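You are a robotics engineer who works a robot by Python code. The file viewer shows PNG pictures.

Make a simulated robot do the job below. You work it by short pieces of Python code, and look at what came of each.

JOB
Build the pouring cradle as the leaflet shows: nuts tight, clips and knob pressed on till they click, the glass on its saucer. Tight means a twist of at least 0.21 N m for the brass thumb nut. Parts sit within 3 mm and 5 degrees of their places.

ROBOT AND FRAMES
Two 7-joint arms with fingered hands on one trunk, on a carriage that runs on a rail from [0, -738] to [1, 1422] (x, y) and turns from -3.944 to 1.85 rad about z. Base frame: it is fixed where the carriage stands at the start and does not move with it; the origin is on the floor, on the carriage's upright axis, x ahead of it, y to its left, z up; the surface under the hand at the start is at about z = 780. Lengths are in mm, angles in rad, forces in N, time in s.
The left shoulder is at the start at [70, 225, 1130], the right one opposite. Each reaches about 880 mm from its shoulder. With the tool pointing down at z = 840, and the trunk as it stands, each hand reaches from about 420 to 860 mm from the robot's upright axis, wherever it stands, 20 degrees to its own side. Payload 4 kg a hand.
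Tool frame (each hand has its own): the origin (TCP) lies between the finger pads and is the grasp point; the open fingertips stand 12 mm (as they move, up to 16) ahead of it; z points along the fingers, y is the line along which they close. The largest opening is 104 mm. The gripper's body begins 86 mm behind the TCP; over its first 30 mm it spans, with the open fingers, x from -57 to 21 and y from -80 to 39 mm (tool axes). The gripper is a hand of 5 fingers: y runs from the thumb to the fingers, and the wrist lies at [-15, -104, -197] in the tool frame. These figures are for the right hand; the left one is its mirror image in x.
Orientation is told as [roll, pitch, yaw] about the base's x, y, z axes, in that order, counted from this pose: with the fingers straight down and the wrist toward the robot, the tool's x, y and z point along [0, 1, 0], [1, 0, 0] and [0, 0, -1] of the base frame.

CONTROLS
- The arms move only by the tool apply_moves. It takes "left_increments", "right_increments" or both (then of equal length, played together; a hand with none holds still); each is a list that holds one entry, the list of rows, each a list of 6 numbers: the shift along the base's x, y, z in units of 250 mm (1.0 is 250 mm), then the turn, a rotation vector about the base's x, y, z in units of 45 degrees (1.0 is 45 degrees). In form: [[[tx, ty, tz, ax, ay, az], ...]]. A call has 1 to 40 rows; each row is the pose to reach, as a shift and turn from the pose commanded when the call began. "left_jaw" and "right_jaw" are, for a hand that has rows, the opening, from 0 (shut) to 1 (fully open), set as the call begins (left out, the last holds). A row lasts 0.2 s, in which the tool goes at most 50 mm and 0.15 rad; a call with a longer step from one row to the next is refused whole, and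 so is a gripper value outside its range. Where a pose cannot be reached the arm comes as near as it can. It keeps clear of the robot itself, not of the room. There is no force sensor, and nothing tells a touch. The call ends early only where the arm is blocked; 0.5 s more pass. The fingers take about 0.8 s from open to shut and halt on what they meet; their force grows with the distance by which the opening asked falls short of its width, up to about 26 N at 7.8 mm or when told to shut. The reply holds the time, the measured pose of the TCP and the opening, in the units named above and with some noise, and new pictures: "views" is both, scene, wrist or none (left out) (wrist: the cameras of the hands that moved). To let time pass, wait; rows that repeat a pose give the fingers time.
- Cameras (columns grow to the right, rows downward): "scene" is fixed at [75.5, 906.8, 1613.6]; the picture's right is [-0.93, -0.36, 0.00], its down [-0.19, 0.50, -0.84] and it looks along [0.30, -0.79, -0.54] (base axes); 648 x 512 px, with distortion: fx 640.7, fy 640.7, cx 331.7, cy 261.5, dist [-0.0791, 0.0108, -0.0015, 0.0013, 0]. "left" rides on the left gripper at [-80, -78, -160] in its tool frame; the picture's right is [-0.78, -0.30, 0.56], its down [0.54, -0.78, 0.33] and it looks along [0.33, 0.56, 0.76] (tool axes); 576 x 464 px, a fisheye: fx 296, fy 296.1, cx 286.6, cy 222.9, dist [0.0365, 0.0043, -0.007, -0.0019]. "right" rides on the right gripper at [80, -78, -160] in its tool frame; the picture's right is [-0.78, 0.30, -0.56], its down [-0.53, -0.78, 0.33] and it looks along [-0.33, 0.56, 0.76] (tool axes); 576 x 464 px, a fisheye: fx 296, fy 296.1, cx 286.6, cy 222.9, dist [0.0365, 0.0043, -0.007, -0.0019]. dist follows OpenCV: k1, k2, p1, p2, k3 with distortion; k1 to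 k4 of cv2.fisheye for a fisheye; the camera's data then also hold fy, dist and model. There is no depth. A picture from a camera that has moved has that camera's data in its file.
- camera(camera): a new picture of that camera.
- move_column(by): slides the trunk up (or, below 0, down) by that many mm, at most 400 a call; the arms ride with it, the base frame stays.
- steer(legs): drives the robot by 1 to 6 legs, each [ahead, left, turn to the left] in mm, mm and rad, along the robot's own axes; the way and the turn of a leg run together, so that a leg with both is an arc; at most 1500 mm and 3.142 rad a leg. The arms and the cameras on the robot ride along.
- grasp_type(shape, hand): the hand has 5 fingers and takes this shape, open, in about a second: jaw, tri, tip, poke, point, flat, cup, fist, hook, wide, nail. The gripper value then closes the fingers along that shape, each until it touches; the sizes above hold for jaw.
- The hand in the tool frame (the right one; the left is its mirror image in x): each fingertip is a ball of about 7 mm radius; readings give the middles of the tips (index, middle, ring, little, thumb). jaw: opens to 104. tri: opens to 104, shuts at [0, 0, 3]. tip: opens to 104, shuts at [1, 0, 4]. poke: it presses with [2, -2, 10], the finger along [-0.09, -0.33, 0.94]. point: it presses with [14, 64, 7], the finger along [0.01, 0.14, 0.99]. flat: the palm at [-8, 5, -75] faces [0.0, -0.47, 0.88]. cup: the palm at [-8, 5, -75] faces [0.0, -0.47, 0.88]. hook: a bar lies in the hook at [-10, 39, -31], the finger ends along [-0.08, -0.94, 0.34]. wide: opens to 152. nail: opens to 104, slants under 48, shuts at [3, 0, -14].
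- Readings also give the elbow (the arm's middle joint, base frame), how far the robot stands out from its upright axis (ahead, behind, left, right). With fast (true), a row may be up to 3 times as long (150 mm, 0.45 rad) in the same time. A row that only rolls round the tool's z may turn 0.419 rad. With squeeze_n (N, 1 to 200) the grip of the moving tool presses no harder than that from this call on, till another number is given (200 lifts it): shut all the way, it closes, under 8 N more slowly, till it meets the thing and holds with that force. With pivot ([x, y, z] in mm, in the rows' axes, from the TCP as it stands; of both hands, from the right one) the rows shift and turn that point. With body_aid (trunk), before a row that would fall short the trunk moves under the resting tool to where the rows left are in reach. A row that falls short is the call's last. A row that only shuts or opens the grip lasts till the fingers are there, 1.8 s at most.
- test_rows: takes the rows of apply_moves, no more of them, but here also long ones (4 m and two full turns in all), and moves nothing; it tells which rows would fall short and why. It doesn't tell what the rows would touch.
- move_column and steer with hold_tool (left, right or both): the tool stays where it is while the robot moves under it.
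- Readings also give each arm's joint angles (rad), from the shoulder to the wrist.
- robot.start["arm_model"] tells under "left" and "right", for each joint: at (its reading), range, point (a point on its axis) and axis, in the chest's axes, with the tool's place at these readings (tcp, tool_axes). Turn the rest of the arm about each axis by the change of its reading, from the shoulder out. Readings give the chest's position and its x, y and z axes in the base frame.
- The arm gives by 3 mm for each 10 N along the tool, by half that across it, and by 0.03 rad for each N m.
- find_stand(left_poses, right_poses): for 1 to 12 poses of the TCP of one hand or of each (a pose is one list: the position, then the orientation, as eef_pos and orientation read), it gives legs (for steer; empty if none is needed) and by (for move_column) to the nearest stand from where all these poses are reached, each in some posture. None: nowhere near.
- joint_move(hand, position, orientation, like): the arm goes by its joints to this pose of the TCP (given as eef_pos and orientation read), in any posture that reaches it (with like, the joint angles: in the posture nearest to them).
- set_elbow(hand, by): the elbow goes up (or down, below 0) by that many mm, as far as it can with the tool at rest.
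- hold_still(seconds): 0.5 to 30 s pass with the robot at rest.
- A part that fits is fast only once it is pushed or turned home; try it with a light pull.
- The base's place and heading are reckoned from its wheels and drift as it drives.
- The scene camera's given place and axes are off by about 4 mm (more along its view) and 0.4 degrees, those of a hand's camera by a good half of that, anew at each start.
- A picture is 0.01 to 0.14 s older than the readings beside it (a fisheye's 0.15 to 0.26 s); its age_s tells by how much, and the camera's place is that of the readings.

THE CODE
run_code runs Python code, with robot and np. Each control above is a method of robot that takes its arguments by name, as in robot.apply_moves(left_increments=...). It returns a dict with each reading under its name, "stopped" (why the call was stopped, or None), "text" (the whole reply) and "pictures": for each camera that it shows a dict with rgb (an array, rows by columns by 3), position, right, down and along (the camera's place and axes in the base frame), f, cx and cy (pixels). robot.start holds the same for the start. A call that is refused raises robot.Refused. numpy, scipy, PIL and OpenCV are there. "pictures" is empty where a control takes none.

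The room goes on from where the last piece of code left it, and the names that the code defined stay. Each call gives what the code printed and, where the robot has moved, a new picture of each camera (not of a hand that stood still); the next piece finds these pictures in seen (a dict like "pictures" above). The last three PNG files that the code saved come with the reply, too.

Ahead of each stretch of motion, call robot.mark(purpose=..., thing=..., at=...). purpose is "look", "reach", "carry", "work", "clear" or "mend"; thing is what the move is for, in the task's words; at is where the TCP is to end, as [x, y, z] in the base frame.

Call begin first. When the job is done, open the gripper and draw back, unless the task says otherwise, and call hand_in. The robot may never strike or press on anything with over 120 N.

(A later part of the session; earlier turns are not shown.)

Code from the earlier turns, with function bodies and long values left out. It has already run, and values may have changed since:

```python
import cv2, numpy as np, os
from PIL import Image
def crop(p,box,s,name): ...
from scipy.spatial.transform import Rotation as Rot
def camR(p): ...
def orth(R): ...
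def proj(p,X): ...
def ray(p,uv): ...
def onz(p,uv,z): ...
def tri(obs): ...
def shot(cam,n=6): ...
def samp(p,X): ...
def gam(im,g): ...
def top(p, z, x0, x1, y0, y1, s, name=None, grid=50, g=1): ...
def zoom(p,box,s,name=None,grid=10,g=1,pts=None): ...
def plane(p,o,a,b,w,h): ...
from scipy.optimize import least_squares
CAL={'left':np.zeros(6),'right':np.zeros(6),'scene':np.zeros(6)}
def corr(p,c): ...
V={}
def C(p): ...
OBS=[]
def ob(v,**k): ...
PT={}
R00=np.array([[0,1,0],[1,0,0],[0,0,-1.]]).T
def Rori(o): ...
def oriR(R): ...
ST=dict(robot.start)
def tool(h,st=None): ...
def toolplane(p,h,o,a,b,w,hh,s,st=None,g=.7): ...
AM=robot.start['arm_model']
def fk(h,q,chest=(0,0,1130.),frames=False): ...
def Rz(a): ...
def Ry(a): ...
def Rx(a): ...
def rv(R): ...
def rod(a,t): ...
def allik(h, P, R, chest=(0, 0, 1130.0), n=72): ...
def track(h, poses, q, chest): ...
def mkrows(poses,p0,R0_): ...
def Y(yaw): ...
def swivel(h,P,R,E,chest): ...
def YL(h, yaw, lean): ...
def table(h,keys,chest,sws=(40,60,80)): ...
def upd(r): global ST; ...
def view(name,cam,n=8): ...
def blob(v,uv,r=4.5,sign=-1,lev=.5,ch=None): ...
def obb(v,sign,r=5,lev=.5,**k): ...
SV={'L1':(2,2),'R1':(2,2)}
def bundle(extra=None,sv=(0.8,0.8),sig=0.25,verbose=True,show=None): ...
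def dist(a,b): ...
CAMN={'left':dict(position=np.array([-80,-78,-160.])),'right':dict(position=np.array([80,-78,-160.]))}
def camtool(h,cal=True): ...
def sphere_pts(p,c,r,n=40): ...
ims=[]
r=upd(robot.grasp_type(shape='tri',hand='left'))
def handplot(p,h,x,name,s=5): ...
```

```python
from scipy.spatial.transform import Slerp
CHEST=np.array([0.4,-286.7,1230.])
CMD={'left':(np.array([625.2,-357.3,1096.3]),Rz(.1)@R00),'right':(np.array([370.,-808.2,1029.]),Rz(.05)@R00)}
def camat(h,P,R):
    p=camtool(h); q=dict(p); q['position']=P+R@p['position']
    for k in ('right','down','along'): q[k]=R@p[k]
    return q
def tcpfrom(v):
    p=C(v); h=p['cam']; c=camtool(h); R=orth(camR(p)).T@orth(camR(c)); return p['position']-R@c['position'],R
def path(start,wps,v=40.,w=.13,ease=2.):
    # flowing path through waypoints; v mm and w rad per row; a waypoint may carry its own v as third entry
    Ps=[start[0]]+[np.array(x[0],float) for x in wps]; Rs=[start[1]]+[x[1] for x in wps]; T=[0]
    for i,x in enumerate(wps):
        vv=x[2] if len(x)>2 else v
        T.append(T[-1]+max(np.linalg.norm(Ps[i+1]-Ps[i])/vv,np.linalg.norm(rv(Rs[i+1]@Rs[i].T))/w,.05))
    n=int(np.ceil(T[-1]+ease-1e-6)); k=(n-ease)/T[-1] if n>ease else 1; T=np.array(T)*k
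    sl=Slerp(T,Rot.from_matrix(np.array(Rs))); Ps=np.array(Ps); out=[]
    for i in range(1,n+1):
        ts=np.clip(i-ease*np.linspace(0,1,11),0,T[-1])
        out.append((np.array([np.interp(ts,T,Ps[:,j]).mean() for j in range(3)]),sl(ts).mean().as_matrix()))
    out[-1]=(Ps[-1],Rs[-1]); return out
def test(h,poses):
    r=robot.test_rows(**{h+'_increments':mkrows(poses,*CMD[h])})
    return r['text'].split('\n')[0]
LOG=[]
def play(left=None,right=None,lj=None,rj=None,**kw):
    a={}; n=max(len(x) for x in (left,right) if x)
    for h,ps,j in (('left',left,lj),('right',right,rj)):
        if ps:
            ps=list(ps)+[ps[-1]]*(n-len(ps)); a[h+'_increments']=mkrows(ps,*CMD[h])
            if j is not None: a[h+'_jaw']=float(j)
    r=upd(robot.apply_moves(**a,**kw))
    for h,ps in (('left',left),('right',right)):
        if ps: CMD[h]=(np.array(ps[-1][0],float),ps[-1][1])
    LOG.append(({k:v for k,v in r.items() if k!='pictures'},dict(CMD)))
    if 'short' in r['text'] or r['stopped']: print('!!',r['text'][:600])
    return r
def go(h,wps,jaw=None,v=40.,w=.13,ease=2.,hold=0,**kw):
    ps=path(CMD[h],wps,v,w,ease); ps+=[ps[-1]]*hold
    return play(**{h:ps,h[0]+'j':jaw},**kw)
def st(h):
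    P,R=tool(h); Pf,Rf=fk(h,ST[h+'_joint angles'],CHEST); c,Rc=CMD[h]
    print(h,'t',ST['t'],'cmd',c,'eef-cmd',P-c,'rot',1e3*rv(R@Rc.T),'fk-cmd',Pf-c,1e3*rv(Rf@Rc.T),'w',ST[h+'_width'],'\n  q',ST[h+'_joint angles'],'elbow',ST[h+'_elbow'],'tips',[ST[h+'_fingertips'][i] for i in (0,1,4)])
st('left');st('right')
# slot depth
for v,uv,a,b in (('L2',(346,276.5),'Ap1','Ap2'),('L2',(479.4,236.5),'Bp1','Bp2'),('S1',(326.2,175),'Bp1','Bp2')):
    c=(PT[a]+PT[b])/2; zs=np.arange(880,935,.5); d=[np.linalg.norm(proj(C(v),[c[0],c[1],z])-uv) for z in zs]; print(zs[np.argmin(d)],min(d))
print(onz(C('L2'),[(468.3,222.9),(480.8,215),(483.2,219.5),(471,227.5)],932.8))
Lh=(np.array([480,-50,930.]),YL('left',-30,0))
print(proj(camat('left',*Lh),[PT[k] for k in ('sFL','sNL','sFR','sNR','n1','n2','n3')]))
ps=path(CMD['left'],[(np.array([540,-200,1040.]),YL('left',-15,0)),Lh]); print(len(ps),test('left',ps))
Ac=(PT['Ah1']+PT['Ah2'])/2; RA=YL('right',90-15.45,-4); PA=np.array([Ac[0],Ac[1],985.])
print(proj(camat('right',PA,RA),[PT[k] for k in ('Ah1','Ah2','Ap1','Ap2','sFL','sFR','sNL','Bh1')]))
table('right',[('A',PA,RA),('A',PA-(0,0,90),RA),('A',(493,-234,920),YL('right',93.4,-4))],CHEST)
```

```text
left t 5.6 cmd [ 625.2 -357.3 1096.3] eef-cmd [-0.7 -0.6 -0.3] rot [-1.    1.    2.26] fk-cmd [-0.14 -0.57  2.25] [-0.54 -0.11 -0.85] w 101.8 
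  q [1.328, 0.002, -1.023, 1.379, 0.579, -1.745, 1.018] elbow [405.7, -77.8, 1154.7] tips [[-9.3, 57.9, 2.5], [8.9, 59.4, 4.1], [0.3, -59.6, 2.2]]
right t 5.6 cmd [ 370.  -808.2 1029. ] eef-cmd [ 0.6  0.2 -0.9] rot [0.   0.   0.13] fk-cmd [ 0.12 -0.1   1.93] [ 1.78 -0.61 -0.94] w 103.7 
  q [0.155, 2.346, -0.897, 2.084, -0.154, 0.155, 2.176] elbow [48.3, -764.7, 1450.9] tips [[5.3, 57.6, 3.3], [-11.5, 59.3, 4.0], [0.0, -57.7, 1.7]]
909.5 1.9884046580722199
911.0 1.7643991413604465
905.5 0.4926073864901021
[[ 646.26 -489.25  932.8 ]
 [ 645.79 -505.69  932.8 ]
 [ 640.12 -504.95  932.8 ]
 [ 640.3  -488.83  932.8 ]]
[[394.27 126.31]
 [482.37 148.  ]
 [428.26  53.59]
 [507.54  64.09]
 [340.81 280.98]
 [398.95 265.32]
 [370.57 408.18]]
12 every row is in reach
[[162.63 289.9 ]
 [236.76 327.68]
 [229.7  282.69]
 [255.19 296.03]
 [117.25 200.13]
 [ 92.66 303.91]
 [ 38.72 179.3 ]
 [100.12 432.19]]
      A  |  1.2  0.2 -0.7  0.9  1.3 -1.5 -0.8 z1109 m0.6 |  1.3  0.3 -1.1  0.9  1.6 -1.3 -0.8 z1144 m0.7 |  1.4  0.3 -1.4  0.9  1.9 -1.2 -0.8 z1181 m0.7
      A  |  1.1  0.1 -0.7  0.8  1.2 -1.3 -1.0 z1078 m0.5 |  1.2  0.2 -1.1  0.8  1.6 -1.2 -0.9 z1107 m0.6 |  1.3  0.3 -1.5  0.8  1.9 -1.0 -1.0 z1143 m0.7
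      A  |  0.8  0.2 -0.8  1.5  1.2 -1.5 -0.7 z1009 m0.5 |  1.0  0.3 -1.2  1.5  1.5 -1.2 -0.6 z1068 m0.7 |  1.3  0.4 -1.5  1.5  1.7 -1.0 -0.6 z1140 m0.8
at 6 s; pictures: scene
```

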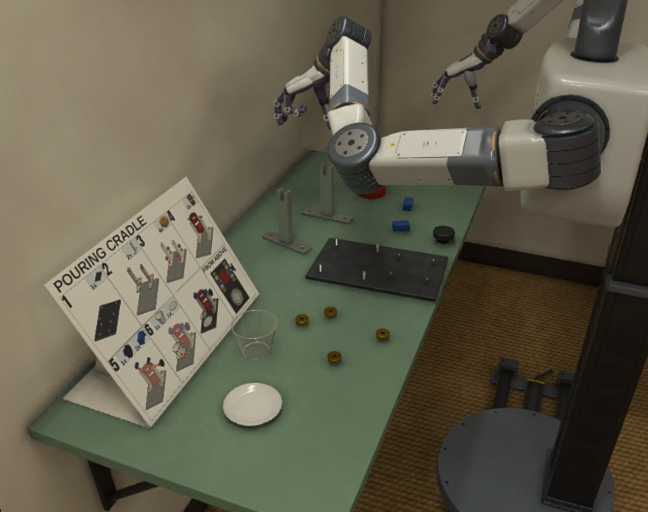

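```python
robot.mark(purpose='reach',thing='brass thumb nuts',at=list(Lh[0]))
play(left=ps,lj=.5); st('left')
view('L4','left')
PA=np.array([Ac[0],Ac[1],1005.])
sol=[s for s in allik('right',PA,RA,CHEST,n=180) if s[0][5]<0]
qA=min(sol,key=lambda s:abs(swivel('right',PA,RA,s[1],CHEST)-65))[0]; print(qA)
q0=np.array(ST['right_joint angles'])
for t in np.linspace(0,1,9):
    P,R,ax,pt=fk('right',q0+(qA-q0)*t,CHEST,True); print(P.round(),R[:,2].round(2),pt[3].round(),pt[5].round())
```

```text
left t 8.5 cmd [480. -50. 930.] eef-cmd [-0.8  0.2  0.7] rot [-3.86 -4.71  4.6 ] fk-cmd [ 0.62  0.6  -1.3 ] [-2.27 -5.52  3.41] w 52.3 
  q [0.754, 1.192, -0.984, 2.145, 0.981, -0.956, 0.431] elbow [173.7, 247.0, 1137.2] tips [[-7.7, 33.5, 4.3], [9.3, 32.8, 3.4], [0.1, -34.5, 3.4]]
[ 1.34  0.28 -1.13  0.91  1.66 -1.28 -0.77]
[ 370. -808. 1027.] [ 0.  0. -1.] [  49. -768. 1454.] [ 266. -824. 1224.]
[ 441. -855. 1019.] [ 0.25 -0.06 -0.97] [  37. -816. 1378.] [ 289. -852. 1184.]
[ 497. -889.  993.] [ 0.35 -0.14 -0.93] [  51. -845. 1297.] [ 329. -861. 1139.]
[ 548. -888.  950.] [ 0.31 -0.18 -0.93] [  90. -852. 1221.] [ 386. -847. 1099.]
[ 600. -839.  905.] [ 0.21 -0.15 -0.97] [ 149. -836. 1160.] [ 457. -808. 1074.]
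[ 650. -743.  881.] [ 0.08 -0.08 -0.99] [ 220. -798. 1123.] [ 532. -744. 1070.]
[ 687. -614.  891.] [-0.03 -0.03 -1.  ] [ 292. -742. 1112.] [ 601. -658. 1092.]
[ 698. -471.  935.] [-0.08 -0.01 -1.  ] [ 354. -670. 1127.] [ 652. -554. 1138.]
[ 676. -330. 1005.] [-0.07  0.02 -1.  ] [ 395. -588. 1162.] [ 676. -439. 1201.]
at 9 s; pictures: scene, left
```

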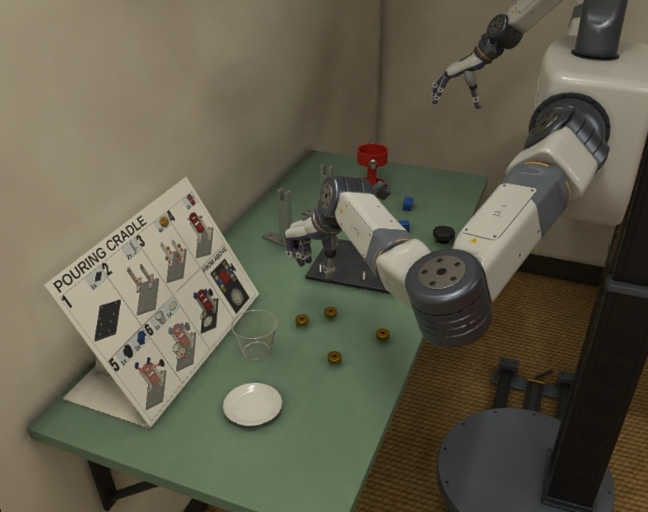

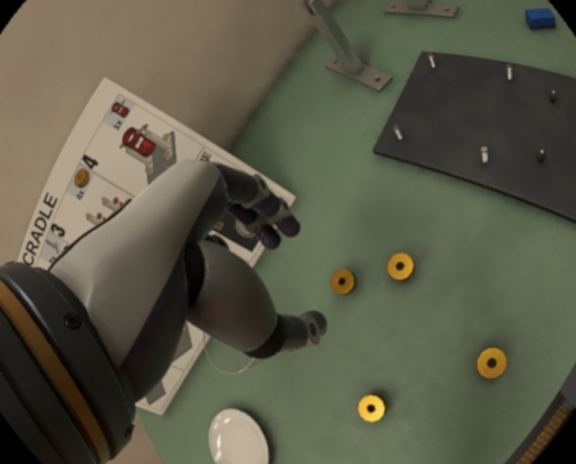

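```python
for P_,yw in (((600,-560,1080),60),((560,-600,1080),60),((620,-480,1100),70),((540,-640,1060),60)):
  for sw in (60,80):
    P_=np.array(P_,float);R_=YL('right',yw,0)
    sol=[s for s in allik('right',P_,R_,CHEST,n=180) if s[0][5]<0]
    q=min(sol,key=lambda s:abs(swivel('right',P_,R_,s[1],CHEST)-sw))[0]
    tr=np.array([fk('right',q0+(q-q0)*t,CHEST)[0] for t in np.linspace(0,1,21)])
    d=(P_-tr[0])/np.linalg.norm(P_-tr[0]); off=np.linalg.norm((tr-tr[0])-np.outer((tr-tr[0])@d,d),axis=1).max()
    print(P_,sw,q,tr[np.argmin(tr[:,2])].round(),tr[:,0].max().round(),tr[:,1].min().round(),off.round())
print(onz(C('R2'),(196,107),905),onz(C('S1'),(372,148.5),905))
print(tri([(C('R2'),(195.5,106)),(C('S1'),(372,148.8))]))
```

```text
[ 600. -560. 1080.] 60 [ 1.15  0.87 -0.76  1.48  1.59 -1.46 -0.56] [ 589. -779. 1008.] 606.0 -880.0 174.0
[ 600. -560. 1080.] 80 [ 1.47  0.99 -1.28  1.48  1.85 -1.22 -0.59] [ 561. -801.  980.] 602.0 -887.0 159.0
[ 560. -600. 1080.] 60 [ 1.04  1.01 -0.66  1.6   1.66 -1.48 -0.58] [ 559. -792. 1021.] 567.0 -876.0 161.0
[ 560. -600. 1080.] 80 [ 1.47  1.15 -1.29  1.6   1.91 -1.22 -0.64] [ 528. -817.  992.] 562.0 -888.0 142.0
[ 620. -480. 1100.] 60 [ 1.29  0.69 -0.88  1.37  1.63 -1.49 -0.62] [ 610. -772.  991.] 636.0 -880.0 191.0
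[ 620. -480. 1100.] 80 [ 1.55  0.78 -1.34  1.37  1.9  -1.27 -0.66] [ 580. -791.  963.] 630.0 -881.0 180.0
[ 540. -640. 1060.] 60 [ 0.86  1.06 -0.49  1.61  1.66 -1.5  -0.68] [ 544. -788. 1020.] 546.0 -879.0 160.0
[ 540. -640. 1060.] 80 [ 1.29  1.23 -1.13  1.61  1.91 -1.25 -0.73] [ 515. -821.  994.] 540.0 -899.0 142.0
[ 573.96 -677.39  905.  ] [ 575.95 -704.59  905.  ]
(array([ 566.8 , -677.82,  915.01]), [1.2211109015566313, 1.2211109015563444])
at 9 s; pictures: none, as the robot has not moved
```

```python
robot.mark(purpose='reach',thing='first upright',at=[676,-330,898])
upd(robot.grasp_type(shape='tri',hand='right'))
P_=np.array([590,-570,1065.]);R_=YL('right',62,0)
sol=[s for s in allik('right',P_,R_,CHEST,n=180) if s[0][5]<0]
q=min(sol,key=lambda s:abs(swivel('right',P_,R_,s[1],CHEST)-62))[0]
r=upd(robot.joint_move(hand='right',position=list(P_),orientation=list(oriR(R_)),like=list(q)))
CMD['right']=(P_,R_); st('right'); print(q)
view('R3','right')
PA=np.array([Ac[0],Ac[1],965.])
ps=path(CMD['right'],[(np.array([660,-380,1010.]),YL('right',72,-3)),(PA,RA)]); print(len(ps),test('right',ps+[(PA-(0,0,67),RA)]))
```

```text
right t 13.3 cmd [ 590. -570. 1065.] eef-cmd [-0.1 -0.8 -0.4] rot [-3.54  1.87  4.9 ] fk-cmd [-0.82  0.04  0.99] [-2.16  3.06  1.93] w 102.0 
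  q [1.114, 0.909, -0.766, 1.503, 1.627, -1.447, -0.614] elbow [275.4, -774.7, 1143.2] tips [[9.9, 58.4, 2.7], [-9.1, 59.9, 4.0], [0.0, -59.3, 1.8]]
[ 1.12  0.92 -0.78  1.5   1.63 -1.43 -0.62]
9 every row is in reach
at 13 s; pictures: scene, right
```

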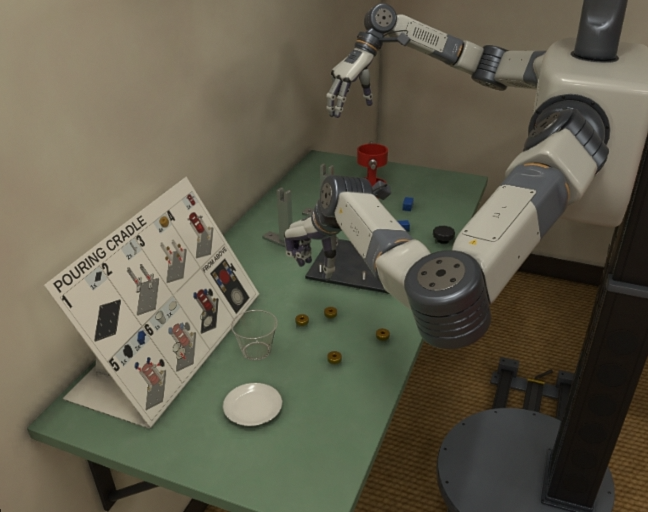

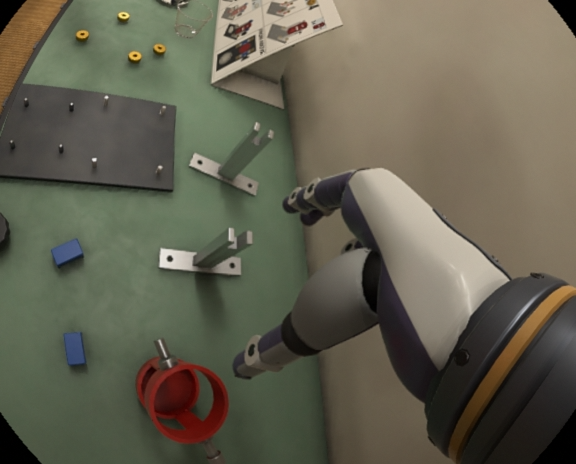

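```python
play(right=ps,rj=.45); st('right'); view('R4','right')
def sheet(v,names,name=None,half=9,s=8,g=.7,cols=7):
    p=C(v); tiles=[]
    for n in names:
        X=PT[n] if isinstance(n,str) else n[1]; lab=n if isinstance(n,str) else n[0]
        u=proj(p,X)
        if not(2<u[0]<p['rgb'].shape[1]-2 and 2<u[1]<p['rgb'].shape[0]-2): continue
        c=u.round(); t=zoom(p,(c[0]-half,c[1]-half,c[0]+half,c[1]+half),s,grid=0,g=g,pts=[X])
        for a in range(-half+1,half):
            if (c[0]+a)%5==0: cv2.line(t,((a+half)*s,2*half*s-6),((a+half)*s,2*half*s),(255,255,0)); cv2.putText(t,'%d'%(c[0]+a),((a+half)*s-10,2*half*s-8),0,.3,(255,255,0))
            if (c[1]+a)%5==0: cv2.line(t,(0,(a+half)*s),(5,(a+half)*s),(255,255,0)); cv2.putText(t,'%d'%(c[1]+a),(6,(a+half)*s+3),0,.3,(255,255,0))
        for o in OBS:
            if o[0]==v and o[1]==lab: cv2.circle(t,(int(round((o[2][0]-c[0]+half)*s)),int(round((o[2][1]-c[1]+half)*s))),2,(0,255,255),1)
        cv2.putText(t,v+' '+lab,(40,12),0,.4,(255,255,255)); tiles.append(t)
    while len(tiles)%cols: tiles.append(np.zeros_like(tiles[0]))
    im=np.vstack([np.hstack(tiles[i:i+cols]) for i in range(0,len(tiles),cols)])
    if name: Image.fromarray(im).save(name)
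    return im
NM=['Ah1','Ah2','Bh1','Bh2','Ap1','Ap2','Bp1','Bp2','sFL','sFR','sNL','sNR','cFL','cFR','n1','n2','n3']
Image.fromarray(np.vstack([sheet(v,NM,cols=8) for v in ('L4','R3','R4')])).save('a.png')
```

```text
right t 15.5 cmd [ 676.28 -330.23  965.  ] eef-cmd [-0.68  0.23 -1.3 ] rot [-1.18 -0.52 -3.14] fk-cmd [-0.56  1.2   0.12] [-0.92 -1.03 -1.79] w 46.0 
  q [1.204, 0.227, -0.932, 0.888, 1.45, -1.326, -0.808] elbow [387.8, -575.2, 1119.6] tips [[8.8, 30.7, 3.7], [-8.8, 30.7, 3.3], [-0.1, -30.8, 3.1]]
at 16 s; pictures: scene, right, a.png
```

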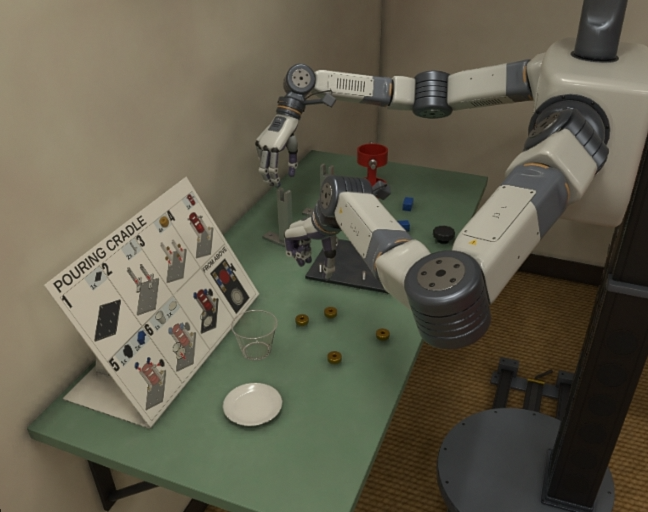

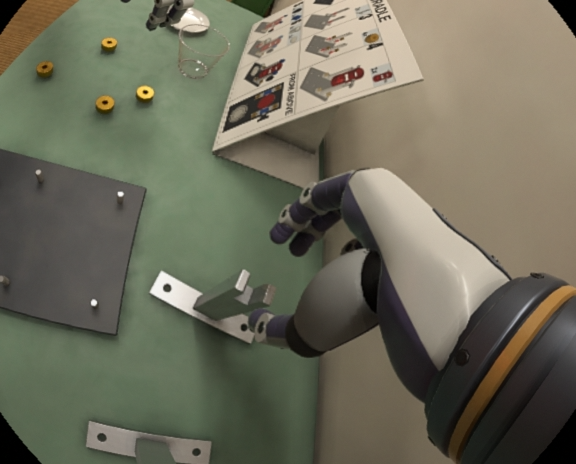

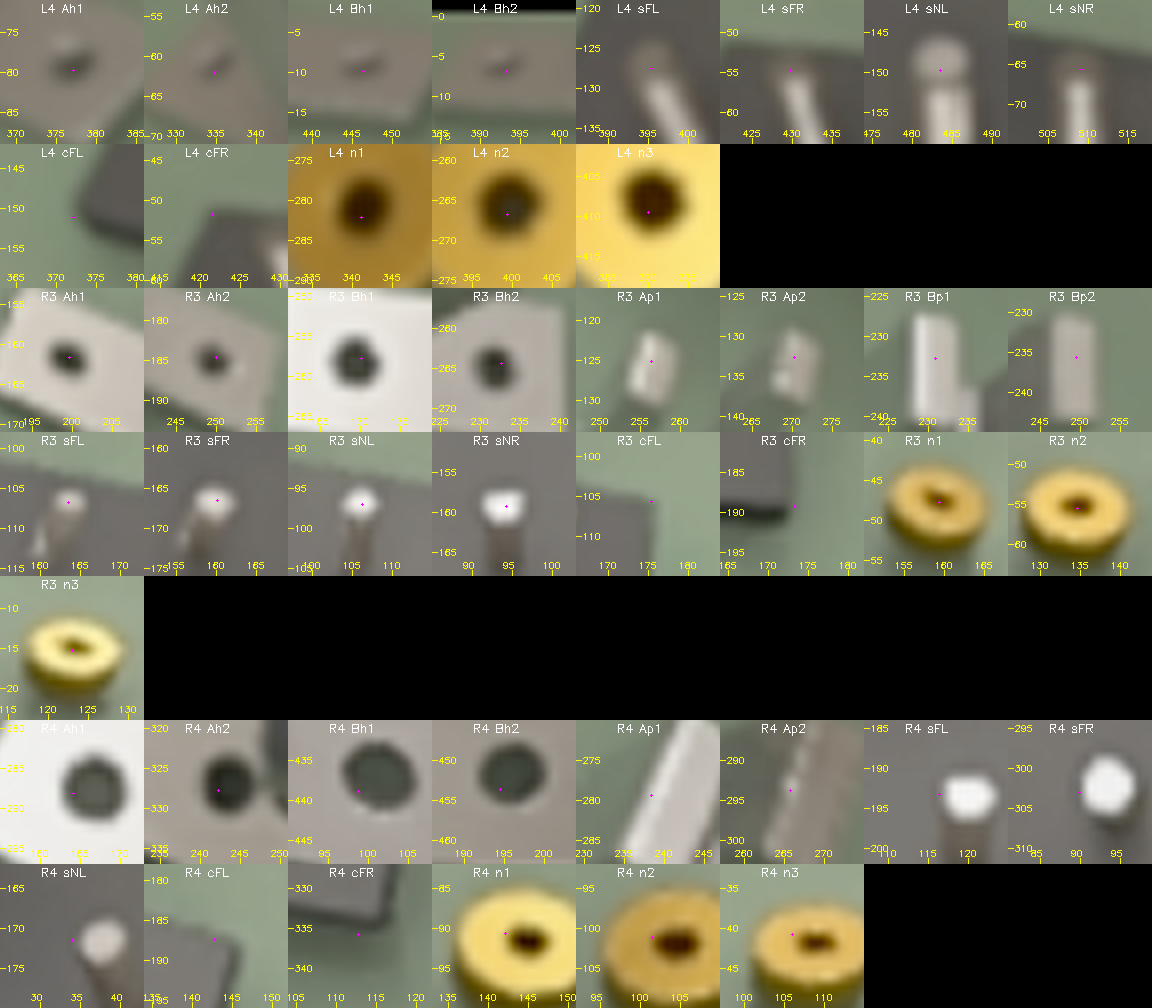

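```python
def auto(v,names,sign,r=5,lev=.5,off=(0,0)):
    for n in names:
        u0=proj(C(v),PT[n])+off; u=blob(v,u0,r,sign,lev)
        if np.linalg.norm(u-u0)>2.5: print('far',v,n,u0,u)
        ob(v,**{n:u})
auto('L4',['n1','n2','n3'],-1,r=7); obb('L4',-1,r=7,n4=(492,363)); ob('L4',sNL=(483.5,148.6),sFL=(395.5,126.8),sNR=(508.6,64.6),Ah1=(376.8,78.9),Ah2=(334.7,61.3),Bh1=(446.3,8.9),Bh2=(393,6.4))
auto('R3',['Ah1','Ah2','Bh1','Bh2'],-1,r=4.5); auto('R3',['n1','n2','n3'],-1,r=3); auto('R3',['sFL','sFR','sNL','sNR'],1,r=4,lev=.6)
ob('R3',Ap1=(256.5,125.8),Ap2=(270.3,133.5),Bp1=(230.8,233.8),Bp2=(249.3,237),cFL=(176,105.8),n4=blob('R3',(82.5,34.5),3))
auto('R4',['Ah1','Bh1','Bh2'],-1,r=7,off=(2.5,-1)); auto('R4',['Ah2'],-1,r=5,off=(1.5,-.5)); auto('R4',['n1','n2','n3'],-1,r=4,off=(3,1)); auto('R4',['sFL','sFR','sNL'],1,r=6,off=(3.5,0),lev=.55)
ob('R4',cFL=(146.4,188.3),n4=blob('R4',(44.5,67.5),4)); ob('S1',n4=(382.4,332.3))
bundle()
for v in ('R3','R4','L4'):
    P,R=tcpfrom(v); h=V[v]['cam']; Pe,Re=tool(h,V[v]['st']); Pf,Rf=fk(h,V[v]['st'][h+'_joint angles'],CHEST); print(v,P,Pe-P,1e3*rv(Re@R.T),Pf-P,1e3*rv(Rf@R.T))
```

```text
blob moved L4 n4 (492, 363) [491.4  362.69]
left [-1.22  4.81  5.55  1.08 -0.28  2.3 ] [1.47 1.33 1.98 1.5  1.64 1.59]
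right [ 2.73 -0.82 -0.33 -0.46  0.36 -0.95] [1.52 1.25 1.93 1.51 1.45 1.52]
scene [-5.15 -0.12  2.62 -2.99  2.4   2.34] [2.88 2.89 3.48 1.59 1.88 1.75]
L1 [ 0.67 -0.73 -0.48  0.69 -0.09 -0.48]
L2 [ 0.02 -0.11  0.59  0.05  0.08 -0.25]
L4 [-0.26  0.65 -0.25 -0.12 -0.07  0.42]
R1 [ 0.2   0.28 -0.87 -2.34 -0.11  1.76]
R2 [ 0.56  0.41  0.42 -0.02 -0.03  0.41]
R3 [ 0.35 -0.87  1.63 -0.17  1.03 -0.61]
R4 [-0.69  0.23 -3.16  0.53 -0.92 -0.13]
Ah1 [ 625.7  -315.52  789.94] [1.1 1.  2.5] S1:0.4
Ah2 [ 725.95 -343.42  789.92] [1.2 1.1 2.5] 
Ap1 [ 663.41 -326.06  931.77] [1.1 1.  2.4] 
Ap2 [ 686.53 -332.51  931.72] [1.1 1.1 2.4] R1:0.4
Bh1 [ 579.35 -493.12  789.92] [1.1 1.1 2.5] 
Bh2 [ 683.06 -497.86  789.9 ] [1.2 1.1 2.5] 
Bp1 [ 618.83 -495.04  931.8 ] [1.1 1.1 2.4] R1:0.4
Bp2 [ 642.77 -496.37  931.82] [1.1 1.1 2.4] S1:0.4 R1:0.4
cFL [ 570.17 -202.07  792.67] [1.  1.1 2.5] L1:0.7 S1:0.6 R3:0.4
cFR [ 580.23 -379.99  792.71] [1.  1.  2.5] 
cNR [ 282.17 -397.04  792.68] [1.1 1.1 2.5] 
lf [647.48 -73.77 798.01] [1.2 1.2 2.5] 
n1 [513.29 -49.65 796.85] [1.  1.1 2.4] 
n2 [467.26 -94.87 796.84] [1.  1.1 2.4] 
n3 [409.36  35.82 796.85] [1.1 1.2 2.4] 
n4 [343.37 -63.64 796.83] [1.  1.1 2.4] 
sFL [ 544.35 -230.6   813.89] [1.  1.  2.4] 
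sFR [ 551.56 -354.37  813.88] [1.  1.  2.4] R2:0.4 S1:0.4
sNL [ 440.91 -236.54  813.91] [1.  1.  2.4] 
sNR [ 447.82 -360.39  813.88] [1.  1.  2.4] S1:0.5
R3 [ 589.97 -569.97 1064.01] [-0.07 -0.83  0.59] [-1.46 -0.56  1.78] [-0.78  0.01  1.98] [-0.09  0.64 -1.18]
R4 [ 674.67 -330.06  966.28] [ 0.93  0.06 -2.58] [ 0.03 -0.55 -1.43] [ 1.05  1.03 -1.16] [ 0.29 -1.07 -0.08]
L4 [480.12 -49.93 930.33] [-0.92  0.13  0.37] [-1.65 -1.19  0.31] [ 0.5   0.53 -1.64] [-0.06 -2.   -0.88]
at 16 s; pictures: none, as the robot has not moved
```

```python
def fuse(p):
    h=p['cam']; s=p['st']; c=camtool(h,False)
    if 'raw' not in p: p['raw']={k:p[k].copy() for k in ('position','right','down','along')}
    Rc=orth(camR(p['raw'])).T@orth(camR(c)); Pc=p['raw']['position']-Rc@c['position']
    Pe,Re=tool(h,s); Pf,Rf=fk(h,s[h+'_joint angles'],p.get('chest',CHEST))
    P=(Pc+Pe+Pf)/3; R=Rot.from_matrix(np.array([Rc,Re,Rf])).mean().as_matrix()
    p['position']=P+R@c['position']
    for k in ('right','down','along'): p[k]=R@c[k]
    return Pc-P,Pe-P,Pf-P
for v in ('L1','R1'): V[v]['chest']=np.array([0,0,1130.])
for v in ('L2','R2'): V[v]['chest']=CHEST-(0,0,100)
CHEST[2]=1229.3
for v in V:
    if V[v]['cam']!='scene': print(v,*fuse(V[v]))
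_view=view
def view(name,cam,n=8):
    p=_view(name,cam,n)
    if cam!='scene': fuse(p)
    return p
bundle(sv=(.7,.8),show=['Ah1','Ah2','Ap1','sFL','sNL','R3','R4','L4','L2','R2'])
Ac=(PT['Ah1']+PT['Ah2'])/2; d=PT['Ah2']-PT['Ah1']; yA=np.degrees(np.arctan2(d[1],d[0]))
RA=YL('right',90+yA,-4); PA=np.array([Ac[0],Ac[1],PT['Ap1'][2]-34])
robot.mark(purpose='reach',thing='first upright',at=list(PA))
go('right',[(PA,RA)],v=25); st('right')
play(right=[CMD['right']],rj=0,squeeze_n=22); st('right')
view('R5','right'); 
```

```text
L1 [0.69 1.05 0.05] [-0.35 -1.   -0.14] [-0.34 -0.05  0.09]
R1 [0.27 0.88 0.07] [-0.01 -0.17  0.15] [-0.26 -0.72 -0.22]
L2 [-0.35 -0.19  0.98] [ 0.87  0.82 -0.81] [-0.52 -0.63 -0.17]
R2 [ 0.99  0.9  -0.37] [-0.37 -0.13  0.72] [-0.62 -0.78 -0.35]
L3 [ 0.52 -1.41 -0.36] [-0.54  0.69 -0.74] [0.02 0.72 1.1 ]
L4 [ 0.31 -0.7   0.57] [-0.87  0.15  1.07] [ 0.55  0.55 -1.64]
R3 [-0.57 -0.57 -0.19] [ 0.64 -0.14 -0.25] [-0.07  0.7   0.44]
R4 [0.7  0.72 0.16] [-0.41 -0.84 -0.44] [-0.29  0.13  0.28]
left [-1.23  4.31  5.13  0.56  0.06  1.88] [1.43 1.23 1.9  1.42 1.63 1.52]
right [ 2.52 -0.7  -0.62 -0.37  0.14 -0.82] [1.44 1.18 1.87 1.46 1.4  1.42]
scene [-4.89  0.13  2.16 -2.95  2.44  2.23] [2.76 2.84 3.26 1.58 1.82 1.7 ]
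L2 [-0.02 -0.02  0.23  0.03  0.05 -0.61]
L4 [-0.06  0.31 -0.12 -0.17  0.03  0.61]
R2 [0.3  0.29 0.42 0.01 0.02 0.2 ]
R3 [ 0.01 -0.29  1.18 -0.28  0.72 -0.24]
R4 [-0.1  -0.06 -2.43  0.53 -0.74 -0.17]
Ah1 [ 625.47 -315.76  789.67] [1.  0.9 2.4] S1:0.4
Ah2 [ 725.75 -343.69  789.65] [1.1 1.  2.4] 
Ap1 [ 663.24 -326.3   931.56] [1.  0.9 2.3] 
sFL [ 544.09 -230.8   813.61] [0.9 0.9 2.3] 
sNL [ 440.6  -236.71  813.64] [0.9 0.9 2.3] 
right t 17.0 cmd [ 675.61 -329.73  897.56] eef-cmd [ 0.79 -1.07  0.24] rot [-1.18 -0.51 -1.22] fk-cmd [ 0.37 -0.29 -2.19] [-0.97 -3.34  0.19] w 46.0 
  q [1.127, 0.197, -0.955, 0.791, 1.449, -1.229, -0.92] elbow [380.4, -562.0, 1097.2] tips [[8.8, 30.7, 3.7], [-8.8, 30.7, 3.3], [-0.1, -30.8, 3.1]]
right t 19.4 cmd [ 675.61 -329.73  897.56] eef-cmd [ 0.89 -0.87  0.04] rot [-0.22 -0.78 -2.22] fk-cmd [ 0.26 -0.17 -2.22] [ 1.02 -1.54 -2.25] w 10.0 
  q [1.126, 0.197, -0.953, 0.791, 1.449, -1.229, -0.918] elbow [380.4, -562.0, 1097.2] tips [[10.2, 10.2, 3.8], [-8.7, 11.6, 4.2], [0.4, -14.6, 2.3]]
at 19 s; pictures: scene, right
```

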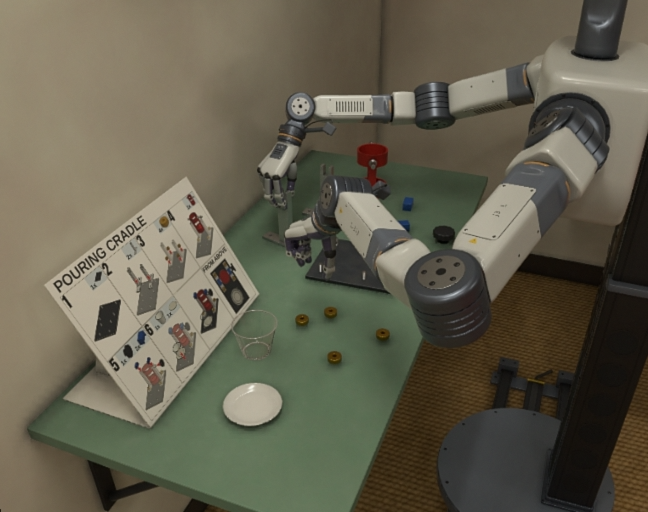

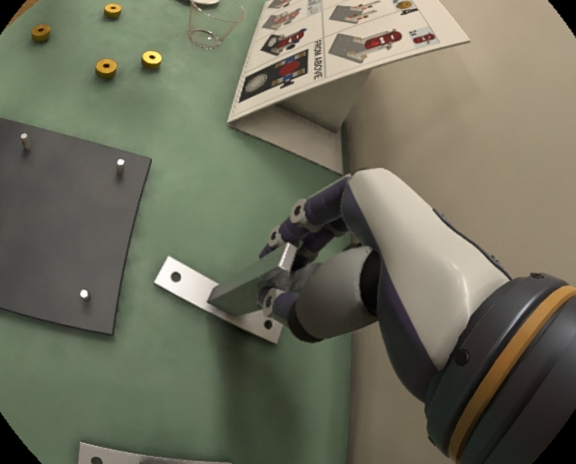

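```python
print(np.abs(seen['right']['rgb'].astype(float)-V['R5']['rgb']).mean(), seen['right']['age_s'],V['R5']['age_s'])
auto('R5',['Bh1'],-1,r=3) if False else None
auto('R5',['n1','n2','n3','n4'],-1,r=4.5); auto('R5',['sFL','sFR'],1,r=7,lev=.55)
SV['R4']=(2,1.5)
bundle(sv=(.7,.8),show=['sFL','sFR','n1','n2','n3','n4','R5','R4'])
zoom(C('R5'),(140,215,320,360),6.5,'a.png',g=.8,pts=[PT[k] for k in ('Ah1','Ah2','Ap1','Ap2')])
sheet('R5',['sFL','sFR','sNL','cFL','cFR','n1','n2','n3','n4','Bh1'],'b.png',cols=5)
```

```text
5.300427043422733 0.196 0.196
left [-1.1   3.68  5.07  0.41 -0.06  1.83] [1.42 1.18 1.87 1.4  1.62 1.52]
right [ 2.79 -0.8   0.17 -0.06 -0.02 -0.88] [1.41 1.17 1.84 1.45 1.33 1.42]
scene [-4.75 -0.52  3.62 -2.91  2.34  2.11] [2.73 2.78 3.2  1.58 1.81 1.69]
R4 [ 0.    0.55 -3.52  0.7  -0.93 -0.07]
R5 [-0.28 -0.39 -0.22  0.21 -0.3  -0.21]
n1 [513.19 -50.43 797.06] [0.9 0.9 2.3] 
n2 [467.2  -95.65 797.04] [0.9 0.9 2.3] 
n3 [409.27  34.99 797.07] [1.  1.  2.3] 
n4 [343.36 -64.44 797.04] [0.9 0.9 2.3] 
sFL [ 544.31 -231.38  814.05] [0.9 0.8 2.3] 
sFR [ 551.53 -355.1   814.06] [0.9 0.8 2.3] R2:0.4 S1:0.4
at 19 s; pictures: a.png, b.png
```

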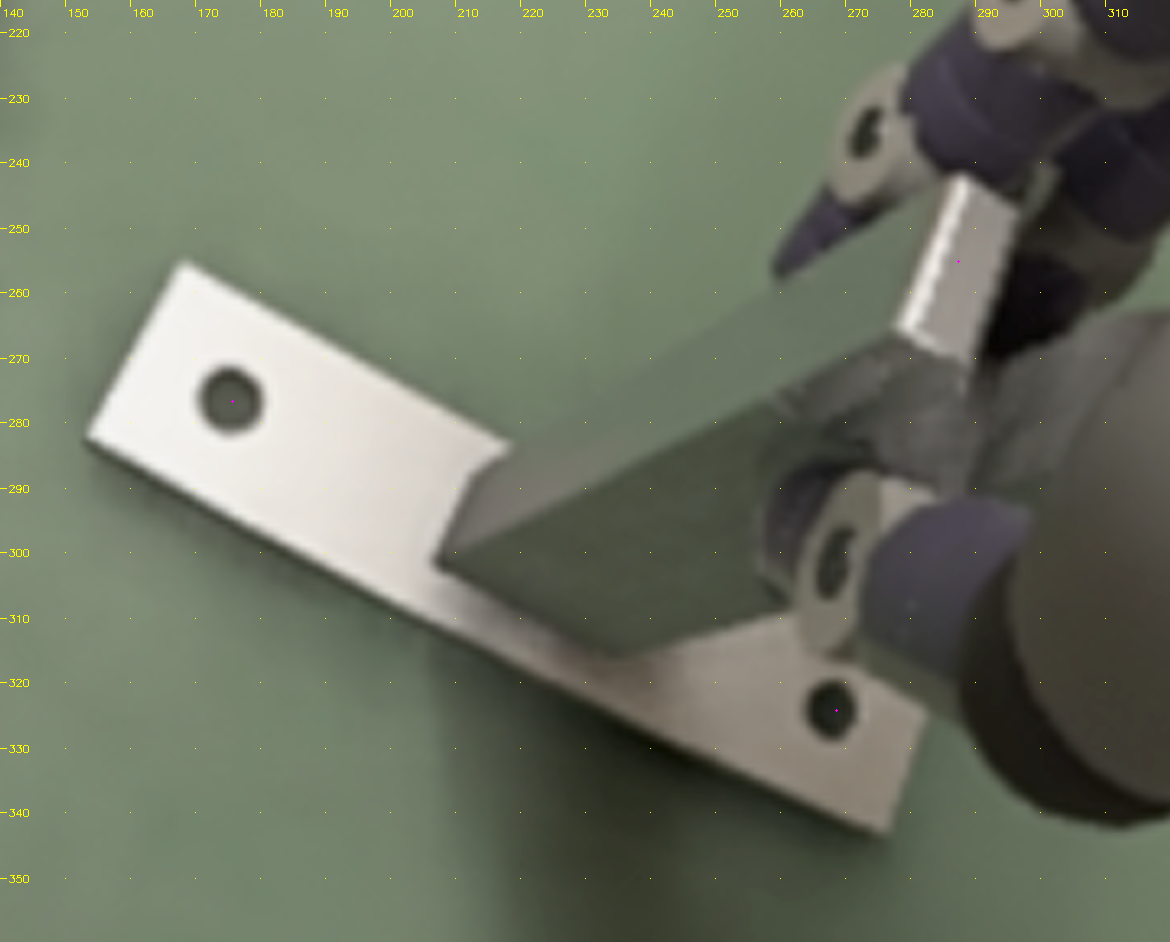

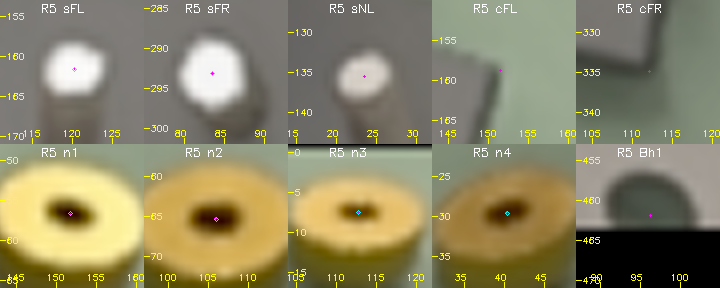

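```python
def seg(a,b,step=3.):
    a=np.array(a,float);b=np.array(b,float);n=max(2,int(np.linalg.norm(b-a)/step)+1)
    return a+np.linspace(0,1,n)[:,None]*(b-a),np.tile((b-a)/np.linalg.norm(b-a),(n,1))
def circ(c,r,n=20,a0=0,a1=360,ax=((1,0,0),(0,1,0))):
    t=np.radians(np.linspace(a0,a1,n,endpoint=(a1-a0<360)))[:,None]; e1,e2=np.array(ax,float)
    return np.array(c,float)+r*(np.cos(t)*e1+np.sin(t)*e2),-np.sin(t)*e1+np.cos(t)*e2
def cat(l): return np.vstack([x[0] for x in l]),np.vstack([x[1] for x in l])
def findedges(p,X,T,rng=2.5,thr=3.):
    u=proj(p,X); t=proj(p,X+T*.3)-u; t/=np.linalg.norm(t,axis=1)[:,None]+1e-9; n=np.c_[-t[:,1],t[:,0]]
    o=np.arange(-rng-.5,rng+.51,.125); im=p['rgb'].astype(np.float32); A=0
    for k in (-.7,0,.7):
        Q=(u[:,None]+o[None,:,None]*n[:,None]+k*t[:,None]).astype(np.float32)
        A=A+cv2.remap(im,Q[...,0],Q[...,1],cv2.INTER_CUBIC)/3
    G=np.linalg.norm(A[:,8:]-A[:,:-8],axis=2); oo=o[4:-4]
    k=np.argmax(G*np.exp(-(oo/(1.5*rng))**2),1); g=G[np.arange(len(k)),k]
    W=np.clip(G-.7*g[:,None],0,None)*(np.abs(oo[None]-oo[k][:,None])<1.3); d=(W*oo).sum(1)/(W.sum(1)+1e-9)
    H,Wd=p['rgb'].shape[:2]
    ok=(g>thr)&(k>0)&(k<len(oo)-1)&(u[:,0]>3)&(u[:,0]<Wd-4)&(u[:,1]>3)&(u[:,1]<H-4)
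    return u+d[:,None]*n,n,ok,g
def edgefit(ps,model,x0,prior,rngs=(3,2,1.5),verbose=True,thr=6.):
    # model(x,i) -> world points and tangents for view i
    x=np.array(x0,float); x00=x.copy(); prior=np.array(prior,float)
    for rg in rngs:
        E=[findedges(p,*model(x,i),rg,thr) for i,p in enumerate(ps)]
        def f(x):
            return np.concatenate([(((proj(p,model(x,i)[0])-e[0])*e[1]).sum(1)/.4)[e[2]] for i,(p,e) in enumerate(zip(ps,E))]+[(x-x00)/prior])
        s=least_squares(f,x,loss='cauchy',f_scale=1.); x=s.x
    r=s.fun[:-len(x)]*.4; sd=np.sqrt(np.diag(np.linalg.inv(s.jac.T@s.jac)))
    if verbose: print('fit',x,'sd',sd,'n',len(r),'med %.2f'%np.median(np.abs(r)),'out',int((np.abs(r)>.8).sum()))
    return x
def xf(P,R,m): return m[0]@R.T+P,m[1]@R.T
def dpose(P,R,x): return P+x[:3],Rot.from_rotvec(x[3:6]*1e-3).as_matrix()@R
UD=[70,15,4.6,15,8,142]
def upm(D=None):
    L,W,r,a,b,H=UD if D is None else D
    S=lambda p,q,n:(np.array(p,float)+np.linspace(0,1,n)[:,None]*(np.array(q,float)-p),np.tile((np.array(q,float)-p)/np.linalg.norm(np.array(q,float)-p),(n,1)))
    return cat([S((-67,W,0),(-20,W,0),16),S((-67,-W,0),(-22,-W,0),14),S((25,-W,0),(67,-W,0),12),S((-L,-12,0),(-L,12,0),12),S((L,-12,0),(L,10,0),10),
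      circ((-52,0,0),r,20),circ((52,0,0),r,16),S((-a,b,15),(-a,b,90),12),S((-a,b,120),(-a,b,139),8),S((a,-b,3),(a,-b,25),6),
      S((-a,-6,H),(-a,6,H),6),S((-9,-6,H),(-9,6,H),6),S((-14,-b,H),(-10,-b,H),4),S((-14,b,H),(-10,b,H),4)])
Ac=(PT['Ah1']+PT['Ah2'])/2; d=PT['Ah2']-PT['Ah1']; yA=np.degrees(np.arctan2(d[1],d[0])); print(Ac,yA)
p=C('R5')
x=edgefit([p],lambda x,i:xf(*dpose(Ac,Rz(yA),x),upm(x[6:])),[0]*6+UD,[1,1,.05,1,1,10,3,3,1,2,2,1])
UD=list(x[6:]); A0=dpose(Ac,Rz(yA),x)
x2=edgefit([p],lambda x,i:xf(*dpose(*A0,x),upm()),[0]*6,[5,5,5,50,50,50])
def inhand(v,P,R):
    Pt,Rt=tcpfrom(v); return Rt.T@(P-Pt),Rt.T@R
GA=inhand('R5',*A0); print(GA)
zoom(p,(140,215,320,360),4,'a.png',g=.8,pts=xf(*A0,upm())[0])
```

```text
[ 675.73 -330.19  790.14] -15.547552843760762
fit [ -0.45  -0.12  -0.01   4.45   0.52  -1.5   67.54  14.77   4.71  15.75   7.94 142.34] sd [0.08 0.07 0.05 1.63 1.39 1.45 0.1  0.07 0.09 0.13 0.12 0.44] n 138 med 0.10 out 1
fit [ 0.06  0.06 -0.32 -0.51  0.84 -0.03] sd [0.1  0.09 0.32 1.06 0.97 1.36] n 138 med 0.10 out 0
(array([ -7.34,  -1.25, 106.65]), array([[-1.  , -0.  ,  0.07],
       [-0.  ,  1.  , -0.  ],
       [-0.07, -0.  , -1.  ]]))
at 19 s; pictures: a.png
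```

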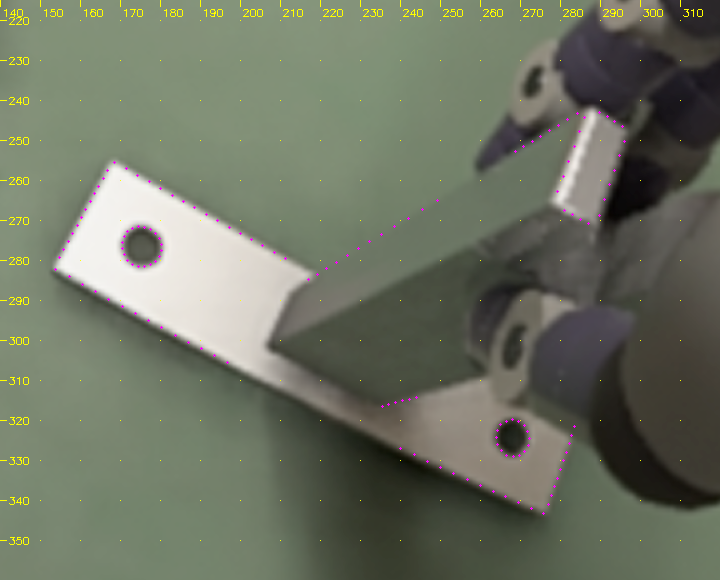

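```python
def tcpfor(G,P,R):
    Rt=R@G[1].T; return P-Rt@G[0],Rt
def plateyaw():
    d=PT['sFL']-PT['sNL']+PT['sFR']-PT['sNR']; e=PT['sFL']-PT['sFR']+PT['sNL']-PT['sNR']
    return (np.degrees(np.arctan2(d[1],d[0]))+np.degrees(np.arctan2(e[1],e[0]))-90)/2
py=plateyaw(); print(py,dist('sNL','sFL'),dist('sNR','sFR'))
cL=(PT['sFL']+PT['sNL'])/2
H=tcpfor(GA,cL+(0,0,11),Rz(py)); P0_,R0_=CMD['right']
ps=path(CMD['right'],[(P0_+(0,0,50),R0_,20),(H[0]+(0,0,15),H[1],35),(H[0],H[1],12)]); print(len(ps),test('right',ps))
robot.mark(purpose='carry',thing='first upright',at=list(H[0]-(0,0,26)))
play(right=ps+[ps[-1]]); st('right')
view('R6','right'); view('L5','left')
print(np.abs(V['L5']['position']-V['L4']['position']))
```

```text
3.280604070677427 sNL-sFL 103.60 @3.27 sNR-sFR 103.88 @3.30
12 every row is in reach
right t 22.1 cmd [ 492.33 -232.82  931.97] eef-cmd [ 0.97  0.02 -1.37] rot [ 3.66 -0.84 -3.34] fk-cmd [ 0.51  0.49 -1.34] [ 3.68 -0.75 -2.87] w 8.7 
  q [0.99, 0.298, -1.066, 1.55, 1.396, -1.314, -0.572] elbow [351.1, -592.8, 1057.9] tips [[9.4, 10.4, 3.9], [-9.0, 9.9, 4.4], [1.5, -15.5, 3.0]]
[0.   0.2  0.15]
at 22 s; pictures: scene, right
```

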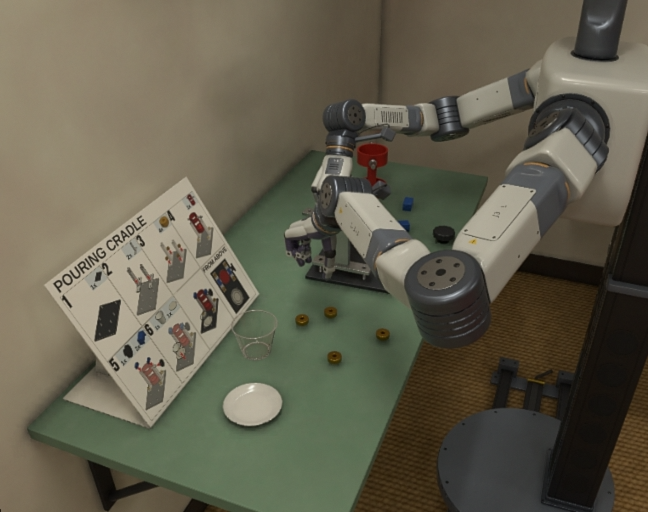

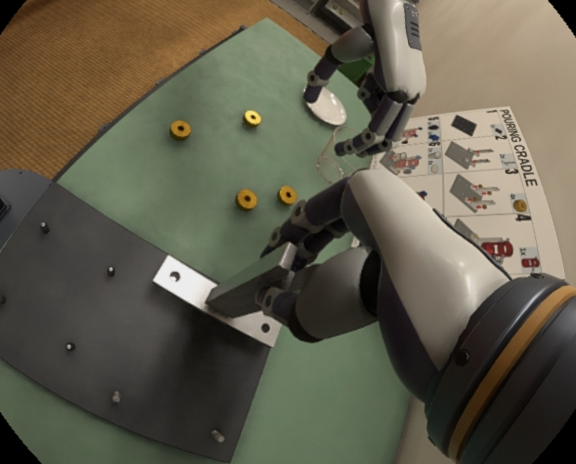

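```python
auto('R6',['n1','n2','n3','n4'],-1,r=4.5)
sheet('R6',['sFR','sNR','sNL','sFL','cFR','n1','n2','n3','n4'],'b.png',cols=5,half=12)
zoom(C('R6'),(20,205,320,360),4.4,'a.png',g=.8,pts=[PT[k] for k in ('sNL','sFL')])
zoom(C('L5'),(360,0,576,190),5,'c.png',g=.7,pts=[PT[k] for k in ('sNL','sFL')])
```

```text
at 22 s; pictures: b.png, a.png, c.png
```

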